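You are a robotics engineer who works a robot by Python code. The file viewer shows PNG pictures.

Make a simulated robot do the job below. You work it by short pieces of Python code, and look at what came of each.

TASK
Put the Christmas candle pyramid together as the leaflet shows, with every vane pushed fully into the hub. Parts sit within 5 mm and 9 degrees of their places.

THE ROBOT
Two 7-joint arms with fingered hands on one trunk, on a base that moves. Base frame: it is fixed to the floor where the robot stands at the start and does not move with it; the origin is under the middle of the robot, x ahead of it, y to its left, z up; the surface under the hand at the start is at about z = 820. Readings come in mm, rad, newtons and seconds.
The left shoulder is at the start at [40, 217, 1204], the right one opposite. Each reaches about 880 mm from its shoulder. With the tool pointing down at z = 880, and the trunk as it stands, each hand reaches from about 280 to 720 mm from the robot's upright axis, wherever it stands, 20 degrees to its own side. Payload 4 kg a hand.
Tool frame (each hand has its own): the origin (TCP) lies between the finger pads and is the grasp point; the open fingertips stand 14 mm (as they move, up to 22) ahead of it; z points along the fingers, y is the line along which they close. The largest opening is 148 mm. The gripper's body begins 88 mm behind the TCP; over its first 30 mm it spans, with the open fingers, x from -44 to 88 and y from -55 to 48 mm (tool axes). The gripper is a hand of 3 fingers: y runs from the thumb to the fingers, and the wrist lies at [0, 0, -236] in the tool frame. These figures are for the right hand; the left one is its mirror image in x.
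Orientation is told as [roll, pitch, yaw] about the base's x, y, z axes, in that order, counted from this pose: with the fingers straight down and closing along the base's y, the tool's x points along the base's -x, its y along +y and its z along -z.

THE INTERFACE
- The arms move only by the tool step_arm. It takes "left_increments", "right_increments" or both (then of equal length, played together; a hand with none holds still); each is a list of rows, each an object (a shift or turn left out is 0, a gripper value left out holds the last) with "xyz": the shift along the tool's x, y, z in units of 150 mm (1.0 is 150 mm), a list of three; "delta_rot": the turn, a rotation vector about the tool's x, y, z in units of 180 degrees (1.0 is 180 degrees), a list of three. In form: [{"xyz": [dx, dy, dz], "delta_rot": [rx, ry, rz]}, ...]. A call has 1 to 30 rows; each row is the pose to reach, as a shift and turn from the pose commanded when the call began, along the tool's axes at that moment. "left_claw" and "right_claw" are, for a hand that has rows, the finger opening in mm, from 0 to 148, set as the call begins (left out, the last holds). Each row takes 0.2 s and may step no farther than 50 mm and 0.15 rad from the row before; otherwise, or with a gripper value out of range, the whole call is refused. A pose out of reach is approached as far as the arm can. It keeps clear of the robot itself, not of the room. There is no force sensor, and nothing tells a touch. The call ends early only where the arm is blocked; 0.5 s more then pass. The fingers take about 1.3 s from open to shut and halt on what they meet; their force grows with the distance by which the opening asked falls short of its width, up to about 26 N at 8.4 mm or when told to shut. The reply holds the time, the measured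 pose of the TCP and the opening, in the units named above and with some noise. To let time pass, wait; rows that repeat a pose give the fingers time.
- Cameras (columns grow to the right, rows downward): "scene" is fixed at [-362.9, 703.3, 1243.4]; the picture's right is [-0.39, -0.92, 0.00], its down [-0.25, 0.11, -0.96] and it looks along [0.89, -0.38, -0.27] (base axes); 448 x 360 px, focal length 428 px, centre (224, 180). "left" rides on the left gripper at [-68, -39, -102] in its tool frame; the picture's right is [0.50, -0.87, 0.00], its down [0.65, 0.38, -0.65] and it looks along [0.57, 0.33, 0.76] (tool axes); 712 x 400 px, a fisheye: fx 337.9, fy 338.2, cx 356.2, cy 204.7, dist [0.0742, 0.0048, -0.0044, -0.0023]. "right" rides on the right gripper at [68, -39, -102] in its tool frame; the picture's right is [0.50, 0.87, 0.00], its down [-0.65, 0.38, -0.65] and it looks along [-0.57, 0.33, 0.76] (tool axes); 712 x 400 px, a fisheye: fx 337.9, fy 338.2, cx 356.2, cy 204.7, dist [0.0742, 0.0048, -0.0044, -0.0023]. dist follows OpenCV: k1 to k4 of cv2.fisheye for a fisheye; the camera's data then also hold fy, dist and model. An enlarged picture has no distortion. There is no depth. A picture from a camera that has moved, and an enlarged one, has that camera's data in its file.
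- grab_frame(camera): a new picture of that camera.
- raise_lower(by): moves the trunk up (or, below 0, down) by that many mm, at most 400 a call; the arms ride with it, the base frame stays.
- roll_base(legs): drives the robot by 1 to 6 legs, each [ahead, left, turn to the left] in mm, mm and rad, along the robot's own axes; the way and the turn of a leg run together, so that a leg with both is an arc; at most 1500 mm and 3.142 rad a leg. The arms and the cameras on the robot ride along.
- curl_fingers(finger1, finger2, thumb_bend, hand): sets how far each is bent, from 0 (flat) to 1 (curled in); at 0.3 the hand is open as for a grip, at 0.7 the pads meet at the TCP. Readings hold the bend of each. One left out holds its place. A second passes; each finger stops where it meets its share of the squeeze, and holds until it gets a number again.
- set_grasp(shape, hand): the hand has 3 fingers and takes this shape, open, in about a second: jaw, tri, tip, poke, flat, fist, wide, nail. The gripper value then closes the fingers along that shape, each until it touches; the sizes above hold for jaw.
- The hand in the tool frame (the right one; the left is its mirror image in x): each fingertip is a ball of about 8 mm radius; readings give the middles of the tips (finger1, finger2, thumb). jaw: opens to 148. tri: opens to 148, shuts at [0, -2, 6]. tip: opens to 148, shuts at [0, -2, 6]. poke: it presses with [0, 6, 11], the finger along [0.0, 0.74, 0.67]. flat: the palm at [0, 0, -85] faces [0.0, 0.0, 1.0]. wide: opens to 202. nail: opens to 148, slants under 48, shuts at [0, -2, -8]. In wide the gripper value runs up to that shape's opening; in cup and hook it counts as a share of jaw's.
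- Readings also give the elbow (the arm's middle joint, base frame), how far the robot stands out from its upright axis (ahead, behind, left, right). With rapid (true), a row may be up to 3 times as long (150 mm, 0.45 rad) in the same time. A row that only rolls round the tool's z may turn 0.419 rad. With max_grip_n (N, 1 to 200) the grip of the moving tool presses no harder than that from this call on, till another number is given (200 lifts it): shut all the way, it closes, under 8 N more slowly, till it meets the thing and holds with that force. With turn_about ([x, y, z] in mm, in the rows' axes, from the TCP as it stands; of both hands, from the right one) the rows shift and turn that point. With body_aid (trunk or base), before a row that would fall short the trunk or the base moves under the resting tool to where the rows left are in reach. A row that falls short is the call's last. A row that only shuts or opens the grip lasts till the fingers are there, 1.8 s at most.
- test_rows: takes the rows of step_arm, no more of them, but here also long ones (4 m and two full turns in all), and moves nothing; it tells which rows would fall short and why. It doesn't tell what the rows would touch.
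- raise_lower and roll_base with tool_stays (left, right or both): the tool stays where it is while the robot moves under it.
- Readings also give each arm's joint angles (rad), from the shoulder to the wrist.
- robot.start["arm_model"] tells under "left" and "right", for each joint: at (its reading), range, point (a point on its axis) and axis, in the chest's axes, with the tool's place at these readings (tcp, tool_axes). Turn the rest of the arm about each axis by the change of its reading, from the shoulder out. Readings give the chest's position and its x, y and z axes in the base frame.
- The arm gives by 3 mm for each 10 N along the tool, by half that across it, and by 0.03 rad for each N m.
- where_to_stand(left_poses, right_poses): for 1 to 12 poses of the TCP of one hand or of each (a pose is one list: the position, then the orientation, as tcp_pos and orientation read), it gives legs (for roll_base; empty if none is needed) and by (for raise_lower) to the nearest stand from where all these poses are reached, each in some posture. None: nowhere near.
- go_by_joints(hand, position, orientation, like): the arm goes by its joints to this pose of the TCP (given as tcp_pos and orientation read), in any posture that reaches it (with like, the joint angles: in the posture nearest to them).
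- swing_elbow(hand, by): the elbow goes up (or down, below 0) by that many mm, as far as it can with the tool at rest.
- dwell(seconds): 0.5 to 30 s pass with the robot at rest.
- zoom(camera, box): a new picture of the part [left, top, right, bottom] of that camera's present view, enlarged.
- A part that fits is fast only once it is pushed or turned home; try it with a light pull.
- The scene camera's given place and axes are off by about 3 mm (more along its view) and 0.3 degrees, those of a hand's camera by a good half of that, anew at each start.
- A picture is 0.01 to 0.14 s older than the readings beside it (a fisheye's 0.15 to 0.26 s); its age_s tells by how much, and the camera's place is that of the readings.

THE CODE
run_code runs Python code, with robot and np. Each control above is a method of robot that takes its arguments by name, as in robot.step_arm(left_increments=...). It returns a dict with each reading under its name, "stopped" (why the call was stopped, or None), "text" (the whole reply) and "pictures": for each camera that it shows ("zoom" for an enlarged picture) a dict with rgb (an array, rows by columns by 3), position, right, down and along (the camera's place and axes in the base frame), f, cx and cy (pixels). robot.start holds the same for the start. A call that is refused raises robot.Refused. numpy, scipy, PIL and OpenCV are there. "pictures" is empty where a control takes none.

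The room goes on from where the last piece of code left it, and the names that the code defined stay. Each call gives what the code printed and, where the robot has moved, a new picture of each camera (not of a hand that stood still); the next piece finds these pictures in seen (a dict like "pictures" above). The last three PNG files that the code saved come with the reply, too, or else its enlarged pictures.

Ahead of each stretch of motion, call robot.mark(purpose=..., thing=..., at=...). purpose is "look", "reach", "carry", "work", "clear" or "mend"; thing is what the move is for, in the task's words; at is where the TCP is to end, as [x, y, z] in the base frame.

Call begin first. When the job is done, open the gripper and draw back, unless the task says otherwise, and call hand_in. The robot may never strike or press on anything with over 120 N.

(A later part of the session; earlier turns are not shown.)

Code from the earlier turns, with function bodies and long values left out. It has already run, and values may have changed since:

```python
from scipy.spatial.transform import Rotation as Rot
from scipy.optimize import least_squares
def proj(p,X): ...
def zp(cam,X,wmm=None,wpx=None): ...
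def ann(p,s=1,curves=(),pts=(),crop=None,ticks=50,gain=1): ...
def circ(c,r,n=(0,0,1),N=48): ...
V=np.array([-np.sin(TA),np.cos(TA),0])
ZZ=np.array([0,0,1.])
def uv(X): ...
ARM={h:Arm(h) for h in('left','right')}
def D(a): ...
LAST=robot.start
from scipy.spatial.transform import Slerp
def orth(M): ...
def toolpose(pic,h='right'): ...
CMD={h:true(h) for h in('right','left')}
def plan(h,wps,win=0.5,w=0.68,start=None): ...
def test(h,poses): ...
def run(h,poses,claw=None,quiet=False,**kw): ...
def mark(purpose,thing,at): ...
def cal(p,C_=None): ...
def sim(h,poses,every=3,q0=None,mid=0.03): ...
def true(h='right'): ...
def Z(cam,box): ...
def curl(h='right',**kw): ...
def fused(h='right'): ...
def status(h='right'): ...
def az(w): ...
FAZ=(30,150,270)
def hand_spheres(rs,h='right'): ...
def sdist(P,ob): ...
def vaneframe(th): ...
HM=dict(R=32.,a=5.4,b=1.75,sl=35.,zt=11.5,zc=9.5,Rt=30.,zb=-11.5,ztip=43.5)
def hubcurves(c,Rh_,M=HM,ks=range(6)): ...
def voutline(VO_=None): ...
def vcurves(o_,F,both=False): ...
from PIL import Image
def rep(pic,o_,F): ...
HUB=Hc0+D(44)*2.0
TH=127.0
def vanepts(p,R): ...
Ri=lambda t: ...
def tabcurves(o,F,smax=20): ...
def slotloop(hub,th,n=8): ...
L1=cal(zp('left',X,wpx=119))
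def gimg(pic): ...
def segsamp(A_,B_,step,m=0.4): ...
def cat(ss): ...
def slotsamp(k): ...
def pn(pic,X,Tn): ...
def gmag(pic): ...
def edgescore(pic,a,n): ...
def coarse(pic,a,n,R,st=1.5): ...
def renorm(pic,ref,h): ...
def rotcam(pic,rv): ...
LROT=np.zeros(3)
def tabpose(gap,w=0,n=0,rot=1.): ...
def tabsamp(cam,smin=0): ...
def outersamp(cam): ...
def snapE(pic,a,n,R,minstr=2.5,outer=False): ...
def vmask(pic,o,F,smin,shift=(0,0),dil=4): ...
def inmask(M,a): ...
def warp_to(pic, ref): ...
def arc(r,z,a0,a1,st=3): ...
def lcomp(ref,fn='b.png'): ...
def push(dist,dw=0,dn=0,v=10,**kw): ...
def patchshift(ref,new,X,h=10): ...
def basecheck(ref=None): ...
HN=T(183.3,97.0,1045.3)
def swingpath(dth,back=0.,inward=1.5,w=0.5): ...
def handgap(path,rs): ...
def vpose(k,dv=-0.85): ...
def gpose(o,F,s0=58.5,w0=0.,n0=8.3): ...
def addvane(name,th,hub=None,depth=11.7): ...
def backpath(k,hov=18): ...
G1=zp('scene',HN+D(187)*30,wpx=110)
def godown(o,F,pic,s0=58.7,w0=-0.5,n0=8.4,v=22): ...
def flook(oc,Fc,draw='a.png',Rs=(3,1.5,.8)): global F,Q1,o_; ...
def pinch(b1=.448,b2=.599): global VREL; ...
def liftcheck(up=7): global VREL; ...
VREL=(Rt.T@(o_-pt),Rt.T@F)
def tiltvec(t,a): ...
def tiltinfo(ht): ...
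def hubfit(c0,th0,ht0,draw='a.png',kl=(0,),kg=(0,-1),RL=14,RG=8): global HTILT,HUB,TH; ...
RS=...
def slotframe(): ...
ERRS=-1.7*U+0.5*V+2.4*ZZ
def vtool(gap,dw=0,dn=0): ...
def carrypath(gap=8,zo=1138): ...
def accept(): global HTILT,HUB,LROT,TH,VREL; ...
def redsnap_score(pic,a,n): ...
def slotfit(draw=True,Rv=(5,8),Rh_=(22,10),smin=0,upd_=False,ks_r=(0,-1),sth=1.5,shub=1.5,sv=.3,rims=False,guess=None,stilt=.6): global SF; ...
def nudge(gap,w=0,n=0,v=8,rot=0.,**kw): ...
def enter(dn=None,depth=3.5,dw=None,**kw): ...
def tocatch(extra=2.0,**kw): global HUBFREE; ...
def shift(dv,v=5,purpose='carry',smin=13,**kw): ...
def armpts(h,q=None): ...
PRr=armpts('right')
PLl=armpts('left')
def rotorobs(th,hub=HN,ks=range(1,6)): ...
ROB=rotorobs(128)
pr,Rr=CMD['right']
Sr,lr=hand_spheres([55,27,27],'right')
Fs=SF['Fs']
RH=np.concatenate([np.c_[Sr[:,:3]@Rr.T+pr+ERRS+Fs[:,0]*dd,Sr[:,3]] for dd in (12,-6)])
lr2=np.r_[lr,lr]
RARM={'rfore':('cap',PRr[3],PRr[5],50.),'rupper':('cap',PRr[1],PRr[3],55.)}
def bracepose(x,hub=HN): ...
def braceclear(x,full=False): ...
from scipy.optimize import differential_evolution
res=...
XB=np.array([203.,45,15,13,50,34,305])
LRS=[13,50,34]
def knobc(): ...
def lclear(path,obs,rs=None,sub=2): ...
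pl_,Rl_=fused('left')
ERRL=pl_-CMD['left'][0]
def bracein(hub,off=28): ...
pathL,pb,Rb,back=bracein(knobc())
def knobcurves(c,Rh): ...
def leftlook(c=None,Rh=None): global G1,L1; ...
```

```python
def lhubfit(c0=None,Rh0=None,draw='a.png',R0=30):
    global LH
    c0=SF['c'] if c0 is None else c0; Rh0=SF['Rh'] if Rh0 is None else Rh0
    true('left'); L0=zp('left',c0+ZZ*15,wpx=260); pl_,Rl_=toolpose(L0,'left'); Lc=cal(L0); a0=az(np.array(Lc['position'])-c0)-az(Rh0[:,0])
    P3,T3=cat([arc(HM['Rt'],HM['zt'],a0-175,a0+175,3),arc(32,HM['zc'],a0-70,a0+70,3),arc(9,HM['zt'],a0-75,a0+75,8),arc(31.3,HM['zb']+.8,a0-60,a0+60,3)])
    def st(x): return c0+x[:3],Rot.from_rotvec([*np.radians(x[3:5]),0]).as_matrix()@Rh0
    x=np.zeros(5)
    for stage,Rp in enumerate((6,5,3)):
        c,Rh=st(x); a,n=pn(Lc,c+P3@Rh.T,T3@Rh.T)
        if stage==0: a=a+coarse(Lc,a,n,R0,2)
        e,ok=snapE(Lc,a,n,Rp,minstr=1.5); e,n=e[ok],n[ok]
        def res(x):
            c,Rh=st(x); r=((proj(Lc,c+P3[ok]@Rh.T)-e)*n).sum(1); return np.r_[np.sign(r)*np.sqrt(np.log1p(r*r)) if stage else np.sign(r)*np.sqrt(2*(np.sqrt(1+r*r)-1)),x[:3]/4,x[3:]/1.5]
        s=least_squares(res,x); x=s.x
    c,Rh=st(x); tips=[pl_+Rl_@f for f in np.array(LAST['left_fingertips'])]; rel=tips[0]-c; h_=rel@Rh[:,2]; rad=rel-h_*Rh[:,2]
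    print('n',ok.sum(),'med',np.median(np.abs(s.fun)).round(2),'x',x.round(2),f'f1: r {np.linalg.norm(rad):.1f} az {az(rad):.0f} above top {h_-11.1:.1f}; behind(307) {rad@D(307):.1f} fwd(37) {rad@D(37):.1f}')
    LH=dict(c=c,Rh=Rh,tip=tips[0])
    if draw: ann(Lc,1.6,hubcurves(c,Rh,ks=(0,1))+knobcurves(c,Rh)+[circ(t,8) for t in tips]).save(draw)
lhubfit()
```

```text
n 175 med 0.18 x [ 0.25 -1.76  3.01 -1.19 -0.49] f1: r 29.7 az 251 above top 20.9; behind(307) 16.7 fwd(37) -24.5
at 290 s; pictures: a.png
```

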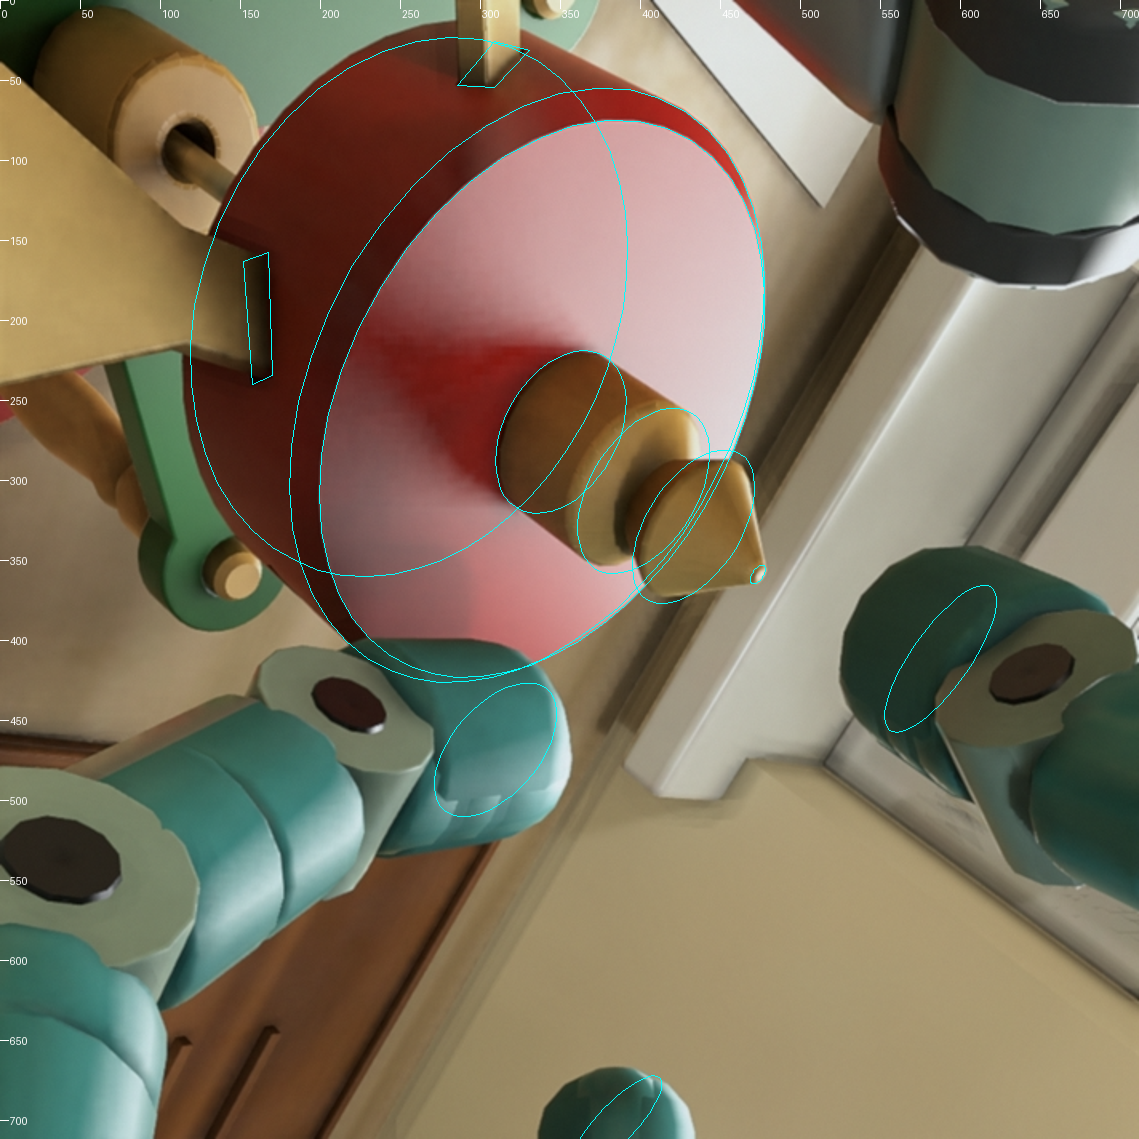

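```python
def rdepth(guess=None,draw='b.png',R0=60):
    # hub against the held vane, right camera only
    global SF
    true('right'); Qw=Z('right',[216,40,516,340]); pt,Rt=toolpose(Qw); ov,Fv=pt+Rt@VREL[0],Rt@VREL[1]; Qw=cal(Qw)
    g=-SF['d'][0] if guess is None else guess
    Qz=cal(renorm(zp('right',ov+Fv[:,0]*17,wpx=119),Z('right',[216,40,516,340]),'right'))
    its=[('v',Qz,*tabsamp('right',min(g+3,19))),('v',Qw,*outersamp('right')),('h',Qz,*cat([arc(HM['Rt'],HM['zt'],-45,10,2),arc(32,HM['zc'],-45,15,2),arc(32,HM['zb']+2,-50,-14,1.5)]))]
    def st(x):
        Fx=Fv@Rot.from_rotvec(np.radians(x[3:6])).as_matrix(); ox=ov+Fv@x[:3]+(Fv-Fx)@[65,0,0]
        Fs=Fx@Rot.from_rotvec(np.radians(x[9:12])).as_matrix(); m=ox+Fx@[g+x[6],x[7],x[8]]; return ox,Fx,m-Fs[:,0]*32,Fs@RS.T,Fs
    def world(it,S_): return (S_[0]+it[2]@S_[1].T,it[3]@S_[1].T) if it[0]=='v' else (S_[2]+it[2]@S_[3].T,it[3]@S_[3].T)
    x=np.zeros(12)
    sc=[]
    for dg in np.arange(-7,7.1,.15):
        x[6]=dg; a,n=pn(Qz,*world(its[2],st(x))); sc.append((max(edgescore(Qz,a+[0,dy],n) for dy in (-6,-3,0,3,6)),dg))
    x[6]=max(sc)[1]
    for stage,Rp in enumerate((7,5,3)):
        S_=st(x); Es=[]
        for it in its:
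            a,n=pn(it[1],*world(it,S_))
            if it[0]=='v':
                cen=proj(it[1],S_[0]+np.outer(np.clip(it[2][:,0],3,100),S_[1][:,0])); n=n*np.sign(((a-cen)*n).sum(1))[:,None]
                if stage==0: a=a+coarse(it[1],a,n,8 if it[1] is Qz else 4,1)
            e,ok=snapE(it[1],a,n,Rp if it[0]=='h' else 3,outer=it[0]=='v' and it[1] is Qz,minstr=1.5)
            if it[0]=='h': ok&=~inmask(vmask(Qz,S_[0],S_[1],g),a)
            Es.append((e[ok],n[ok],ok))
        def res(x):
            S_=st(x); r=np.concatenate([((proj(it[1],world(it,S_)[0][ok])-e)*n).sum(1)/(1.2 if it[1] is Qz else .6) for it,(e,n,ok) in zip(its,Es)])
            return np.r_[.5*np.sign(r)*np.sqrt(np.log1p(r*r)),x[:3]/.4,x[3:6]/[.8,.6,.5],x[6]/10,x[7]/.3,x[8]/.15,x[9:12]/[1,1,1.5]]
        x=least_squares(res,x).x
    ox,Fx,c,Rh,Fs=st(x); print('depth',round(g+x[6],2),'x',x.round(2),'n',[len(e[0]) for e in Es],'hub',uv(c).round(1),c[2].round(1))
    ht=np.cross(ZZ,Rh[:,2])[:2]; SF={**SF,'c':c,'Rh':Rh,'o':ox,'F':Fx,'Fs':Fs,'d':Fs.T@(ox-c)-[32,0,0],'pt':pt,'Rt':Rt,'th':az(Rh[:,0]),'ht':ht}
    if draw:
        u,v=proj(Qz,c+Rh[:,0]*34)[0].astype(int); cr=(u-230,v-150,u+230,v+150); cv=tabcurves(ox,Fx)+hubcurves(c,Rh,ks=(0,))[:2]+hubcurves(c,Rh,ks=(0,))[3:]
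        W_=Image.new('RGB',(1656,540)); W_.paste(ann(Qz,1.8,cv,crop=cr,ticks=0),(0,0)); W_.paste(ann(Qz,1.8,crop=cr,ticks=0),(828,0)); W_.save(draw)
    return g+x[6]
def ltarget(beh,fwd,up): return CMD['left'][0]+LH['c']+LH['Rh'][:,2]*(11.1+up)+D(307)*beh+D(37)*fwd-LH['tip']
Rb=CMD['left'][1]; p1,p2,p3=ltarget(22,-14,17),ltarget(22.5,-1,15),ltarget(14.5,-1,15)
mark('work','steady the hub by its knob',p3)
run('left',plan('left',[(p1,Rb,35),(p2,Rb,25),(p3,Rb,10)],win=0.3))
rdepth(11.5); lhubfit(LH['c']+D(127)*6,LH['Rh'],R0=40)
```

```text
t=292.7 left uv=[199.25  73.94] z=1085.9 err=[-0.4  -2.35  0.6 ] rot=[-0.21 -0.09  0.18] w=27.3 bend=[0.67, 0.47, 0.56] q=[1.854, -0.016, -1.656, 1.902, -2.635, 1.67, 1.925] elbow=[-113.  236.],1298.6 chest=1197.4 stopped=None
depth 7.69 x [ 0.3   0.15  0.11  0.7   0.34  0.08 -3.81 -0.02  0.02  0.42 -0.    0.85] n [30, 51, 78] hub [186.1  90.5] 1043.0
n 110 med 0.39 x [-0.65 -4.78  2.46 -0.36 -0.47] f1: r 19.8 az 316 above top 13.4; behind(307) 19.6 fwd(37) 3.0
at 293 s; pictures: scene, left, b.png, a.png
```

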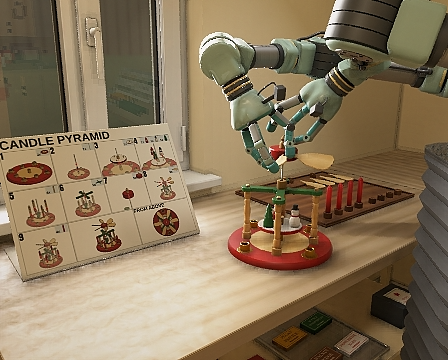

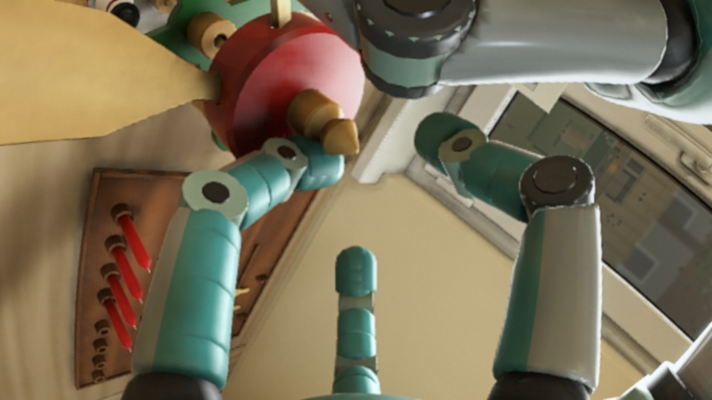

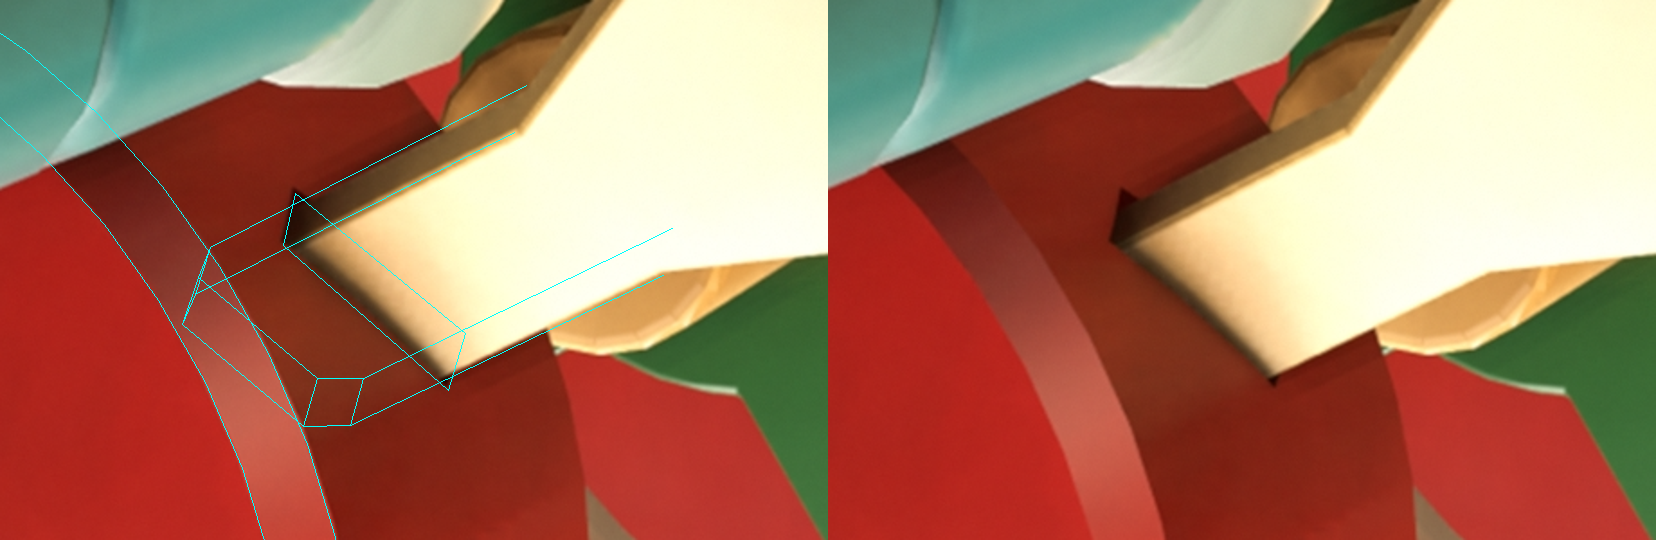

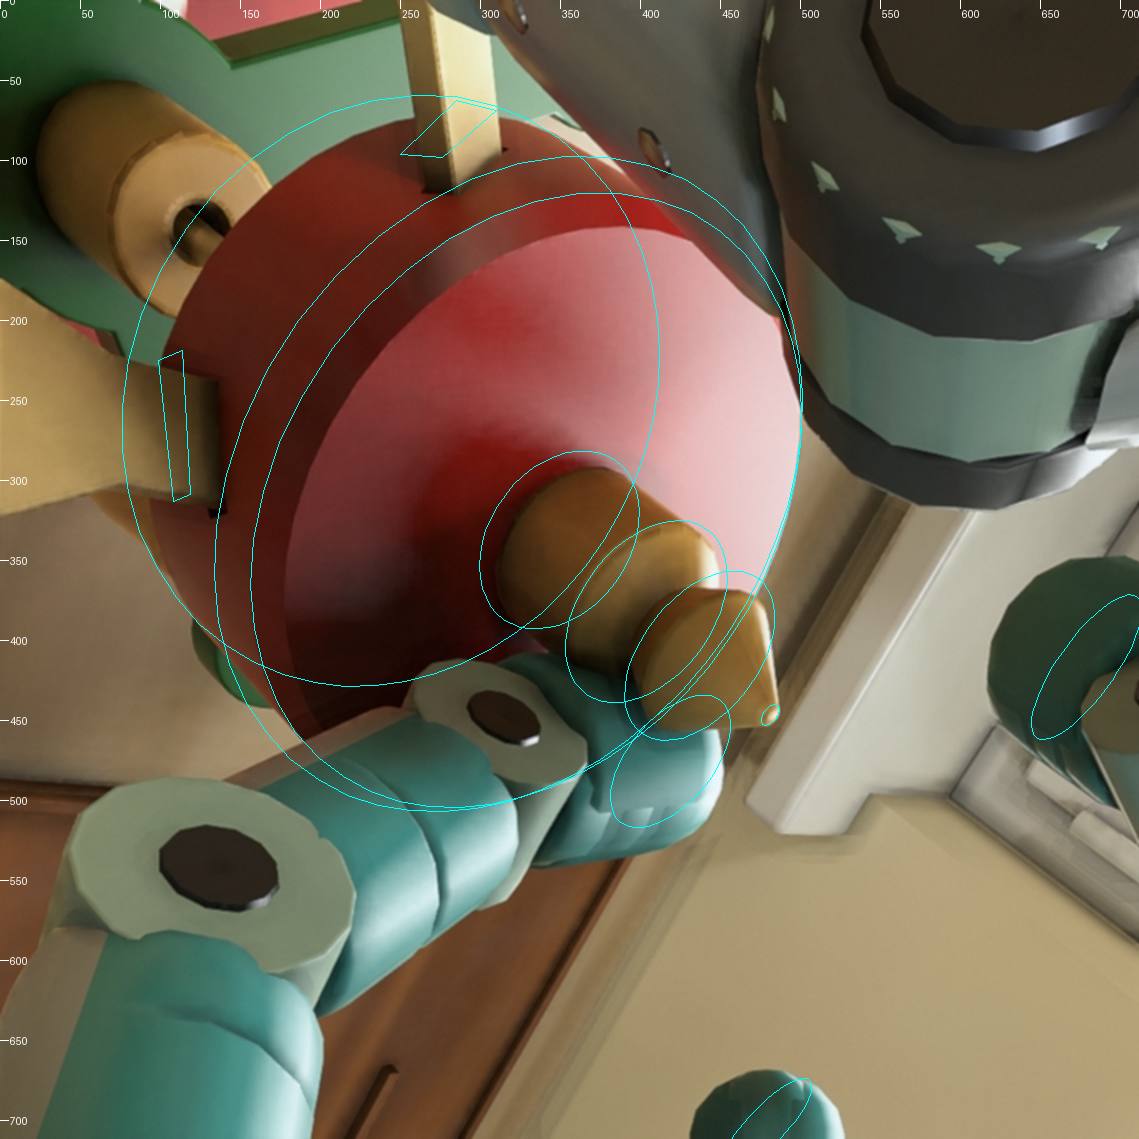

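```python
lhubfit(HUB+[0.25,-1.76,3.0],LH['Rh'],R0=16); print(uv(LH['c']),LH['c'][2],uv(HUB+[0.25,-1.76,3.0]),tiltinfo(np.cross(ZZ,LH['Rh'][:,2])[:2]))
G1=cal(zp('scene',HUB+ZZ*15,wpx=75)); ann(G1,3).save('b.png')
```

```text
n 168 med 0.31 x [ 0.34 -1.05 -0.82 -0.33  0.47] f1: r 15.2 az 305 above top 16.9; behind(307) 15.1 fwd(37) -0.7
[185.38  87.47] 1045.1634028805156 [185.32  88.57] (2.12, 189.0)
at 293 s; pictures: a.png, b.png
```

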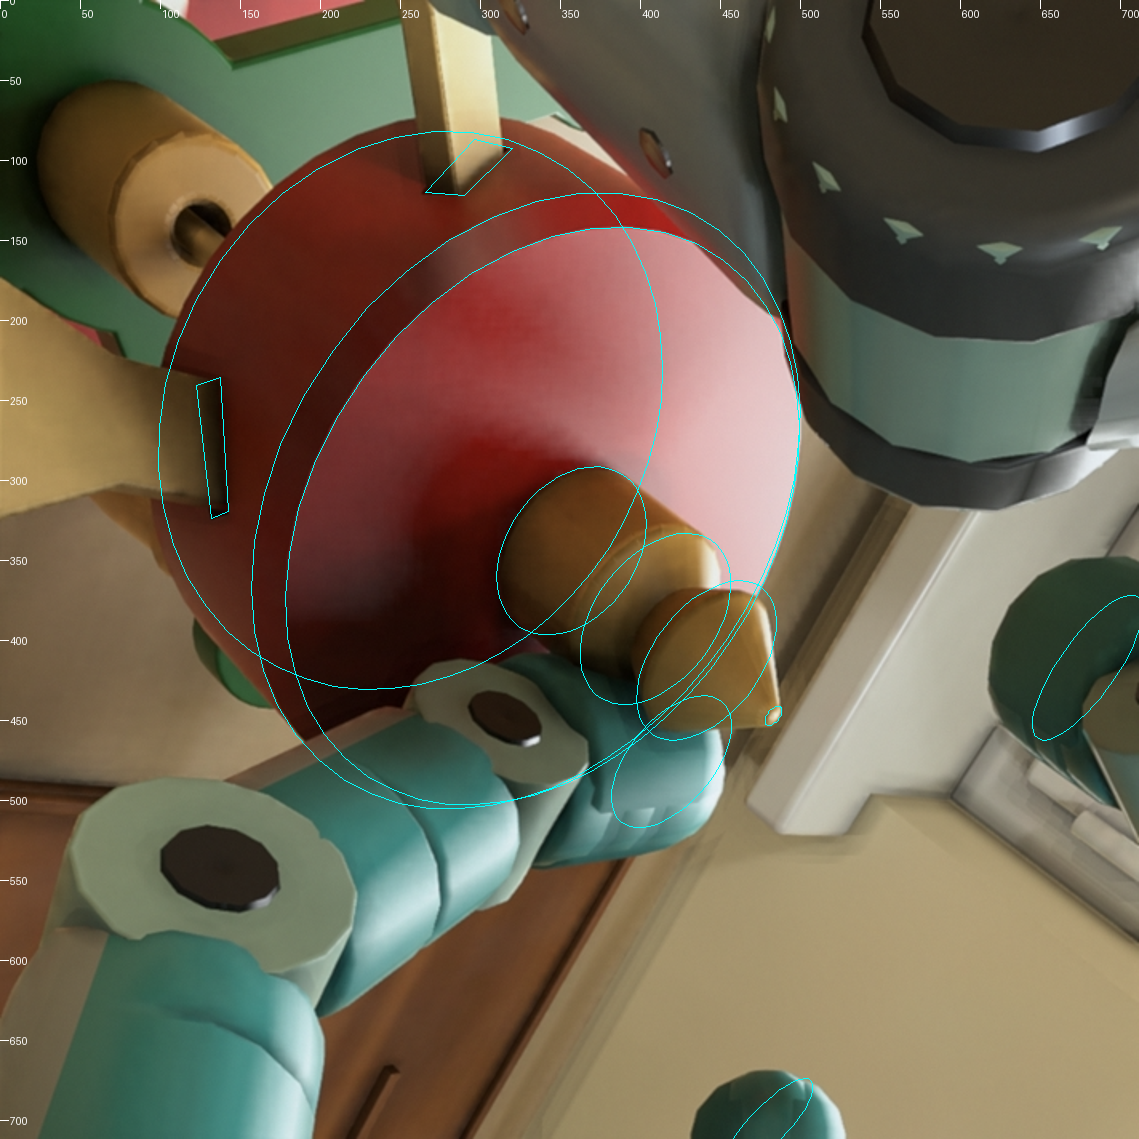

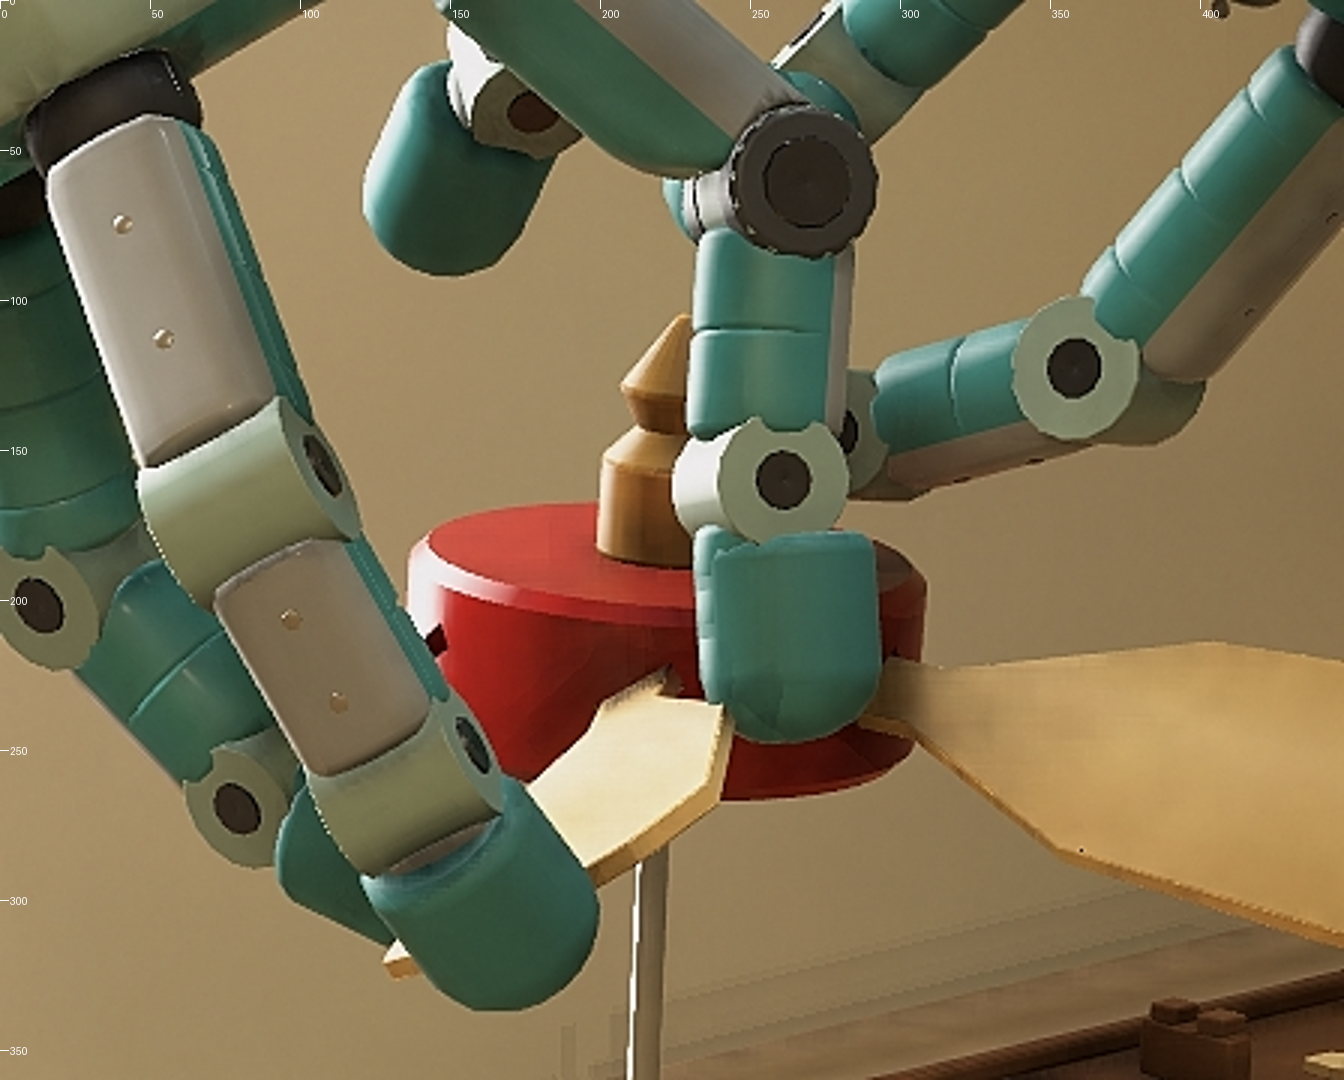

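```python
def lmove(dv,v=8):
    p,R=CMD['left']; mark('work','steady the hub by its knob',p+dv); run('left',plan('left',[(p+dv,R,v)],win=0.2))
lmove(D(127)*6-ZZ*2.5)
g=rdepth(11); lhubfit(LH['c']+D(127)*(g-7.7),LH['Rh'],R0=20); print(uv(LH['c']),LH['c'][2],tiltinfo(np.cross(ZZ,LH['Rh'][:,2])[:2]))
```

```text
t=294.6 left uv=[194.9   79.95] z=1082.7 err=[-1.42 -1.35 -0.06] rot=[-0.22 -0.04  0.21] w=28.0 bend=[0.66, 0.47, 0.56] q=[1.85, 0.0, -1.662, 1.918, -2.642, 1.669, 1.929] elbow=[-115.  239.],1296.2 chest=1197.4 stopped=None
depth 17.1 x [ 0.1   0.4  -0.19 -0.    0.64  0.7   6.1   0.01 -0.    0.14  0.08 -0.45] n [13, 31, 16] hub [180.3  97.6] 1043.1
n 90 med 0.75 x [ 1.1   0.03  4.25 -4.09 -1.52] f1: r 16.4 az 301 above top 4.7; behind(307) 16.3 fwd(37) -1.7
[180.8   94.74] 1049.4115749972702 (4.74, 123.0)
at 295 s; pictures: scene, left, b.png, a.png
```

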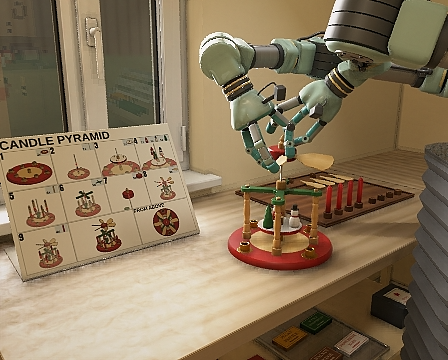

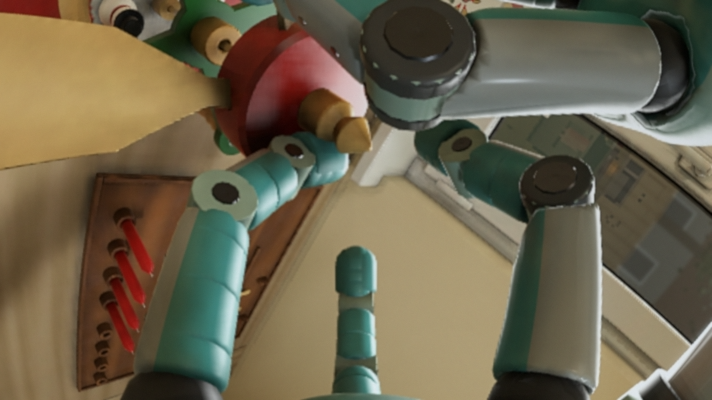

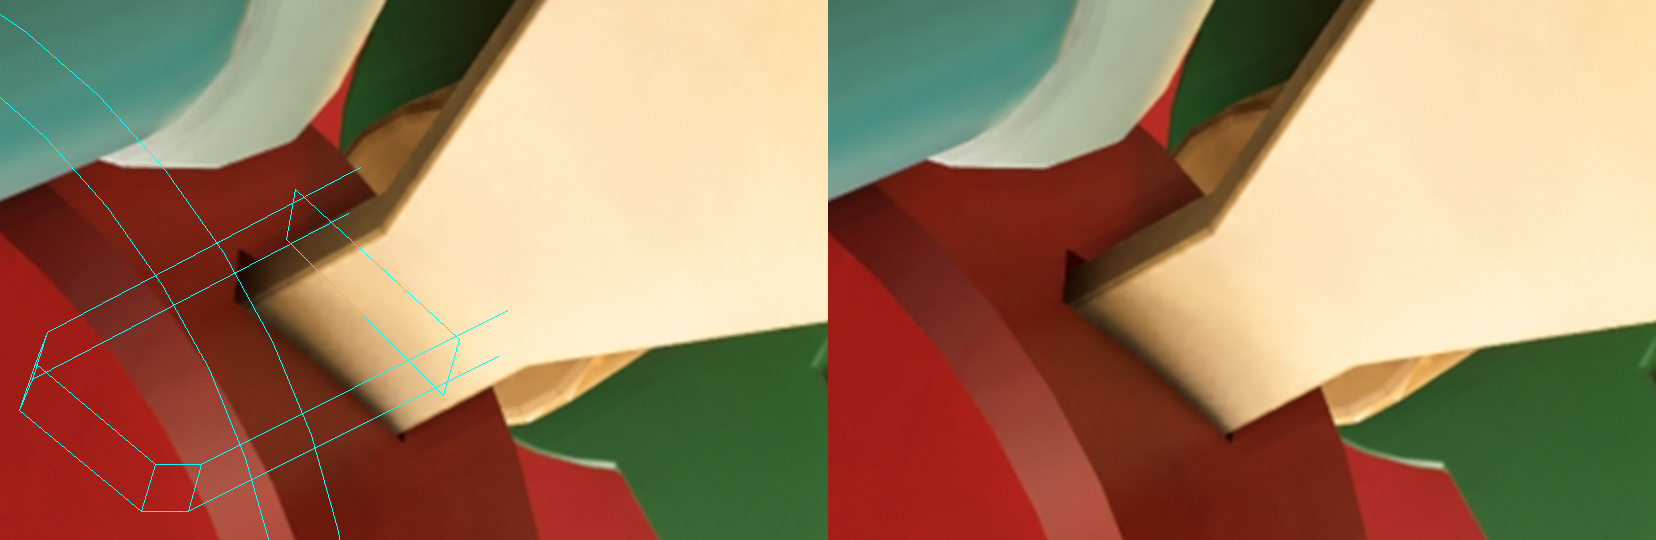

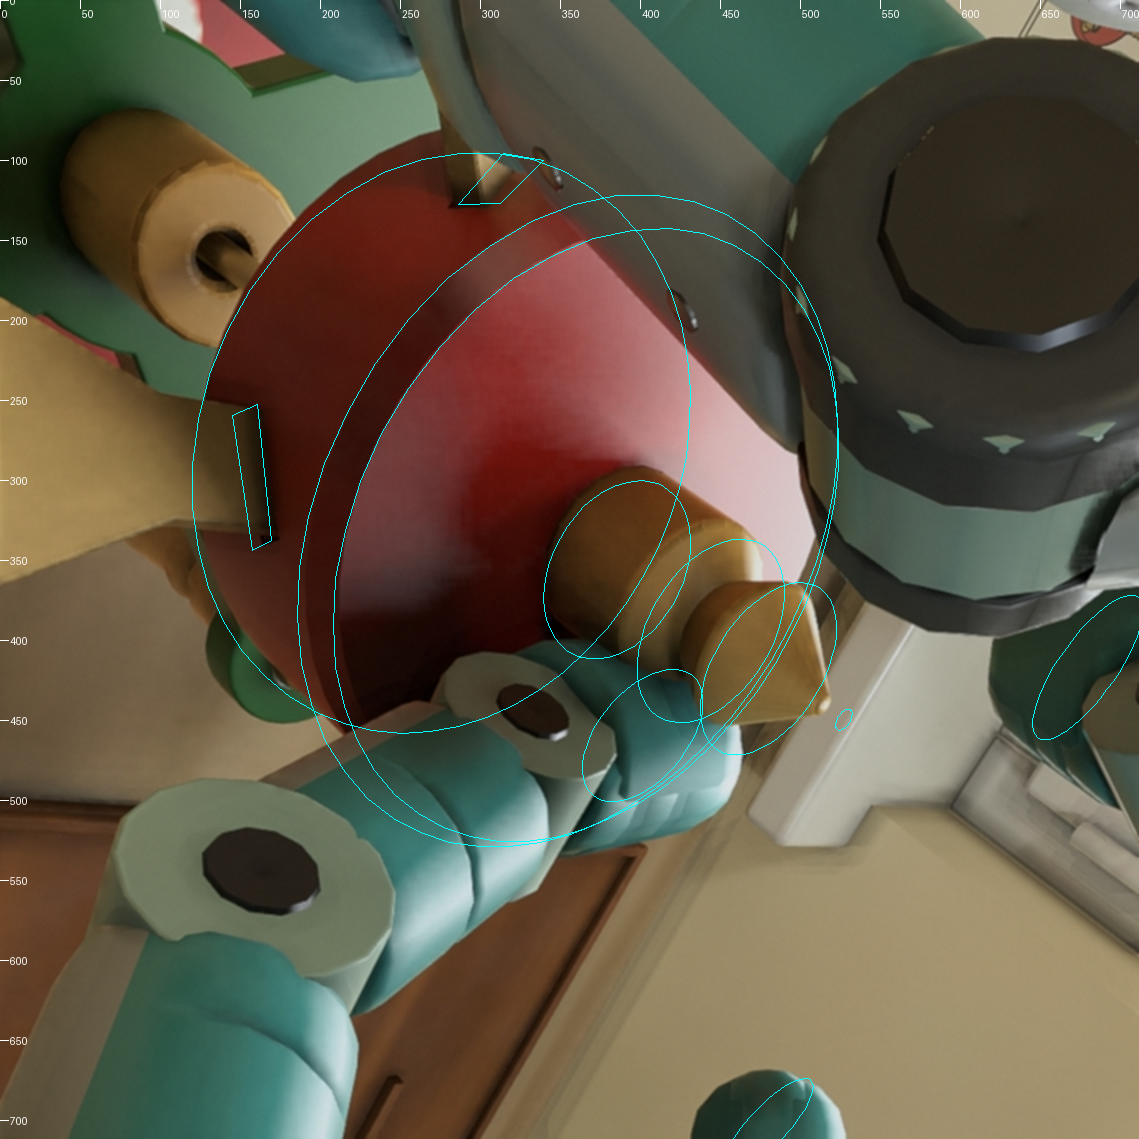

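```python
true('right'); Qw=Z('right',[216,40,516,340]); pt,Rt=toolpose(Qw); print(LAST['right_bend'],LAST['right_fingertips'],LAST['left_fingertips']); status()
ann(cal(Qw),1.7,vcurves(pt+Rt@VREL[0],Rt@VREL[1])).save('a.png')
G1=cal(zp('scene',HUB+ZZ*5+D(187)*15,wpx=100)); ann(G1,3).save('b.png')
```

```text
[0.44, 0.6, 0.6] [[48.0, 28.0, 5.8], [-23.4, 13.6, 5.7], [-0.2, -26.5, 5.6]] [[-13.4, 7.4, 7.7], [44.2, 25.8, 5.5], [0.6, -35.1, 5.4]]
t=294.6 right uv=[137.2  156.73] z=1049.0 err=[-0.68 -1.8   1.36] rot=[ 0.04 -0.06  0.17] w=56.9 bend=[0.44, 0.6, 0.6] q=[1.735, 0.133, -1.735, 0.904, -1.869, 2.44, 2.649] elbow=[195. -48.],1252.9 chest=1197.4 stopped=None
at 295 s; pictures: a.png, b.png
```

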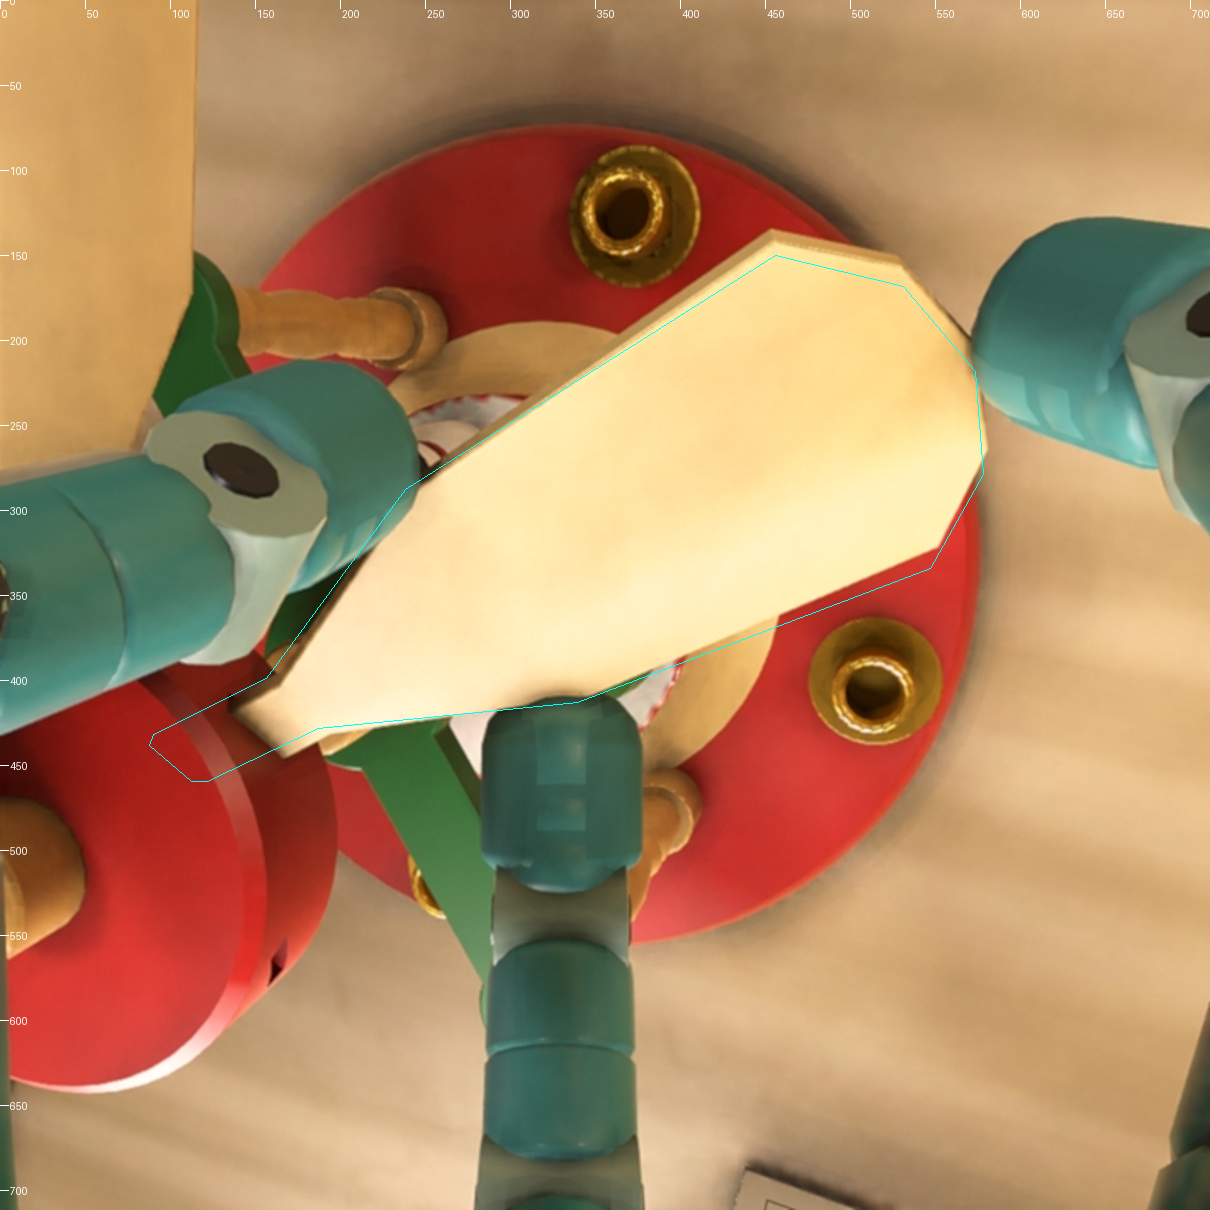

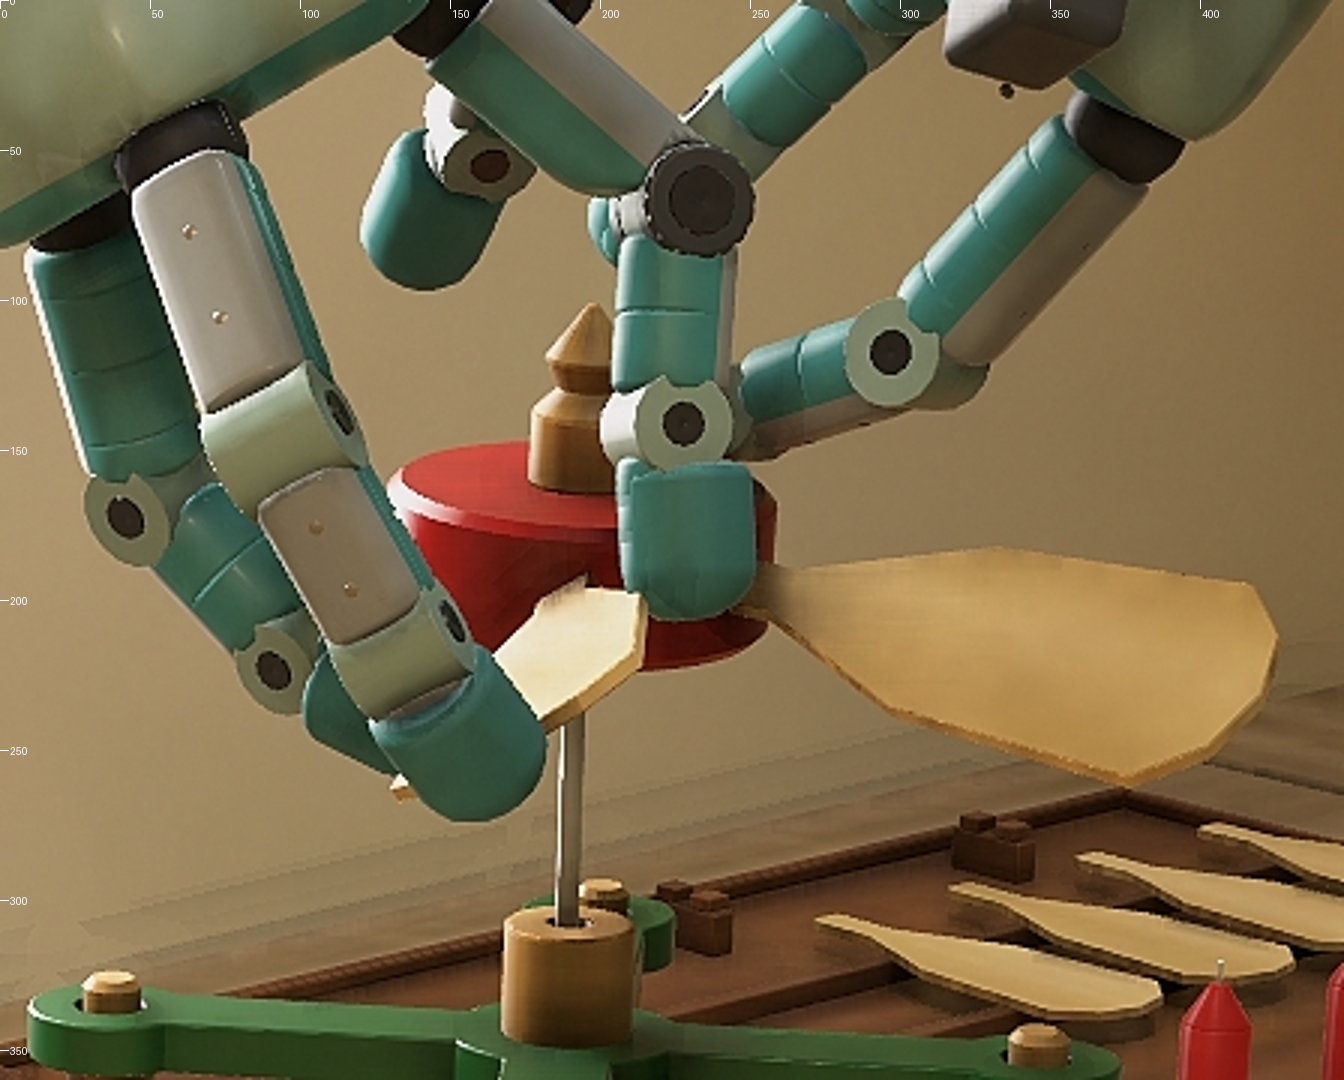

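```python
def vrefit(R0=16,draw='a.png',smin=16):
    global VREL
    Qw=Z('right',[216,40,516,340]); pt,Rt=toolpose(Qw); Qc=cal(Qw); ov,Fv=pt+Rt@VREL[0],Rt@VREL[1]
    V_=voutline().copy(); P3,T3=cat([segsamp([*V_[i],1.5],[*V_[i+1],1.5],2,1) for i in range(len(V_)-1) if max(V_[i][0],V_[i+1][0])>21])
    def st(x): Fx=Fv@Rot.from_rotvec(np.radians(x[3:])).as_matrix(); return ov+Fv@x[:3]+(Fv-Fx)@[50,0,0],Fx
    best=(-1,)
    for yaw in np.arange(-6,6.1,.5):
        for ds in np.arange(-1,3.1,.5):
            for dw in np.arange(-2,2.1,.5):
                x=np.array([ds,dw,0,0,0,yaw]); o,F=st(x); a,n=pn(Qc,o+P3@F.T,T3@F.T); s=edgescore(Qc,a,n)
                if s>best[0]: best=(s,x)
    x=best[1]
    for Rp in (5,3,2.5):
        o,F=st(x); a,n=pn(Qc,o+P3@F.T,T3@F.T); e,ok=snapE(Qc,a,n,Rp); e,n=e[ok],n[ok]
        def res(x):
            o,F=st(x); r=((proj(Qc,o+P3[ok]@F.T)-e)*n).sum(1)/.5; return np.r_[np.sign(r)*np.sqrt(np.log1p(r*r)),x[2]/.7,x[3:5]/1.5]
        s=least_squares(res,x); x=s.x
    o,F=st(x); VREL=(Rt.T@(o-pt),Rt.T@F); print('vane moved',x.round(2),'n',ok.sum(),'med',np.median(np.abs(s.fun)).round(2)); rep(Qw,o,F)
    if draw: ann(Qc,1.5,vcurves(o,F)).save(draw)
vrefit(); g=rdepth(12); print('vane az',az(SF['F'][:,0]),'pitch',np.degrees(np.arcsin(SF['F'][2,0])),'tilt',tiltinfo(SF['ht']))
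```

```text
vane moved [ 0.78 -0.28 -0.32 -0.23 -0.49  3.65] n 77 med 0.61
tool in vane [57.89  0.65  8.19] tips [array([113.2,  -4.1,   2.1]), array([ 42.5, -21.7,   2.7]), array([46.3, 24.5,  2.5])] gaps [0.0, -1.6, -0.5] r [55.6 27.1 26.5]
depth 12.01 x [ 0.05  0.18  0.17 -0.2   0.56 -0.49  0.01 -0.14  0.01  0.15  1.45  0.09] n [29, 40, 40] hub [185.4  96.3] 1041.3
vane az 131.0959532057508 pitch 1.0185529099541935 tilt (3.85, 219.0)
at 295 s; pictures: a.png, b.png
```

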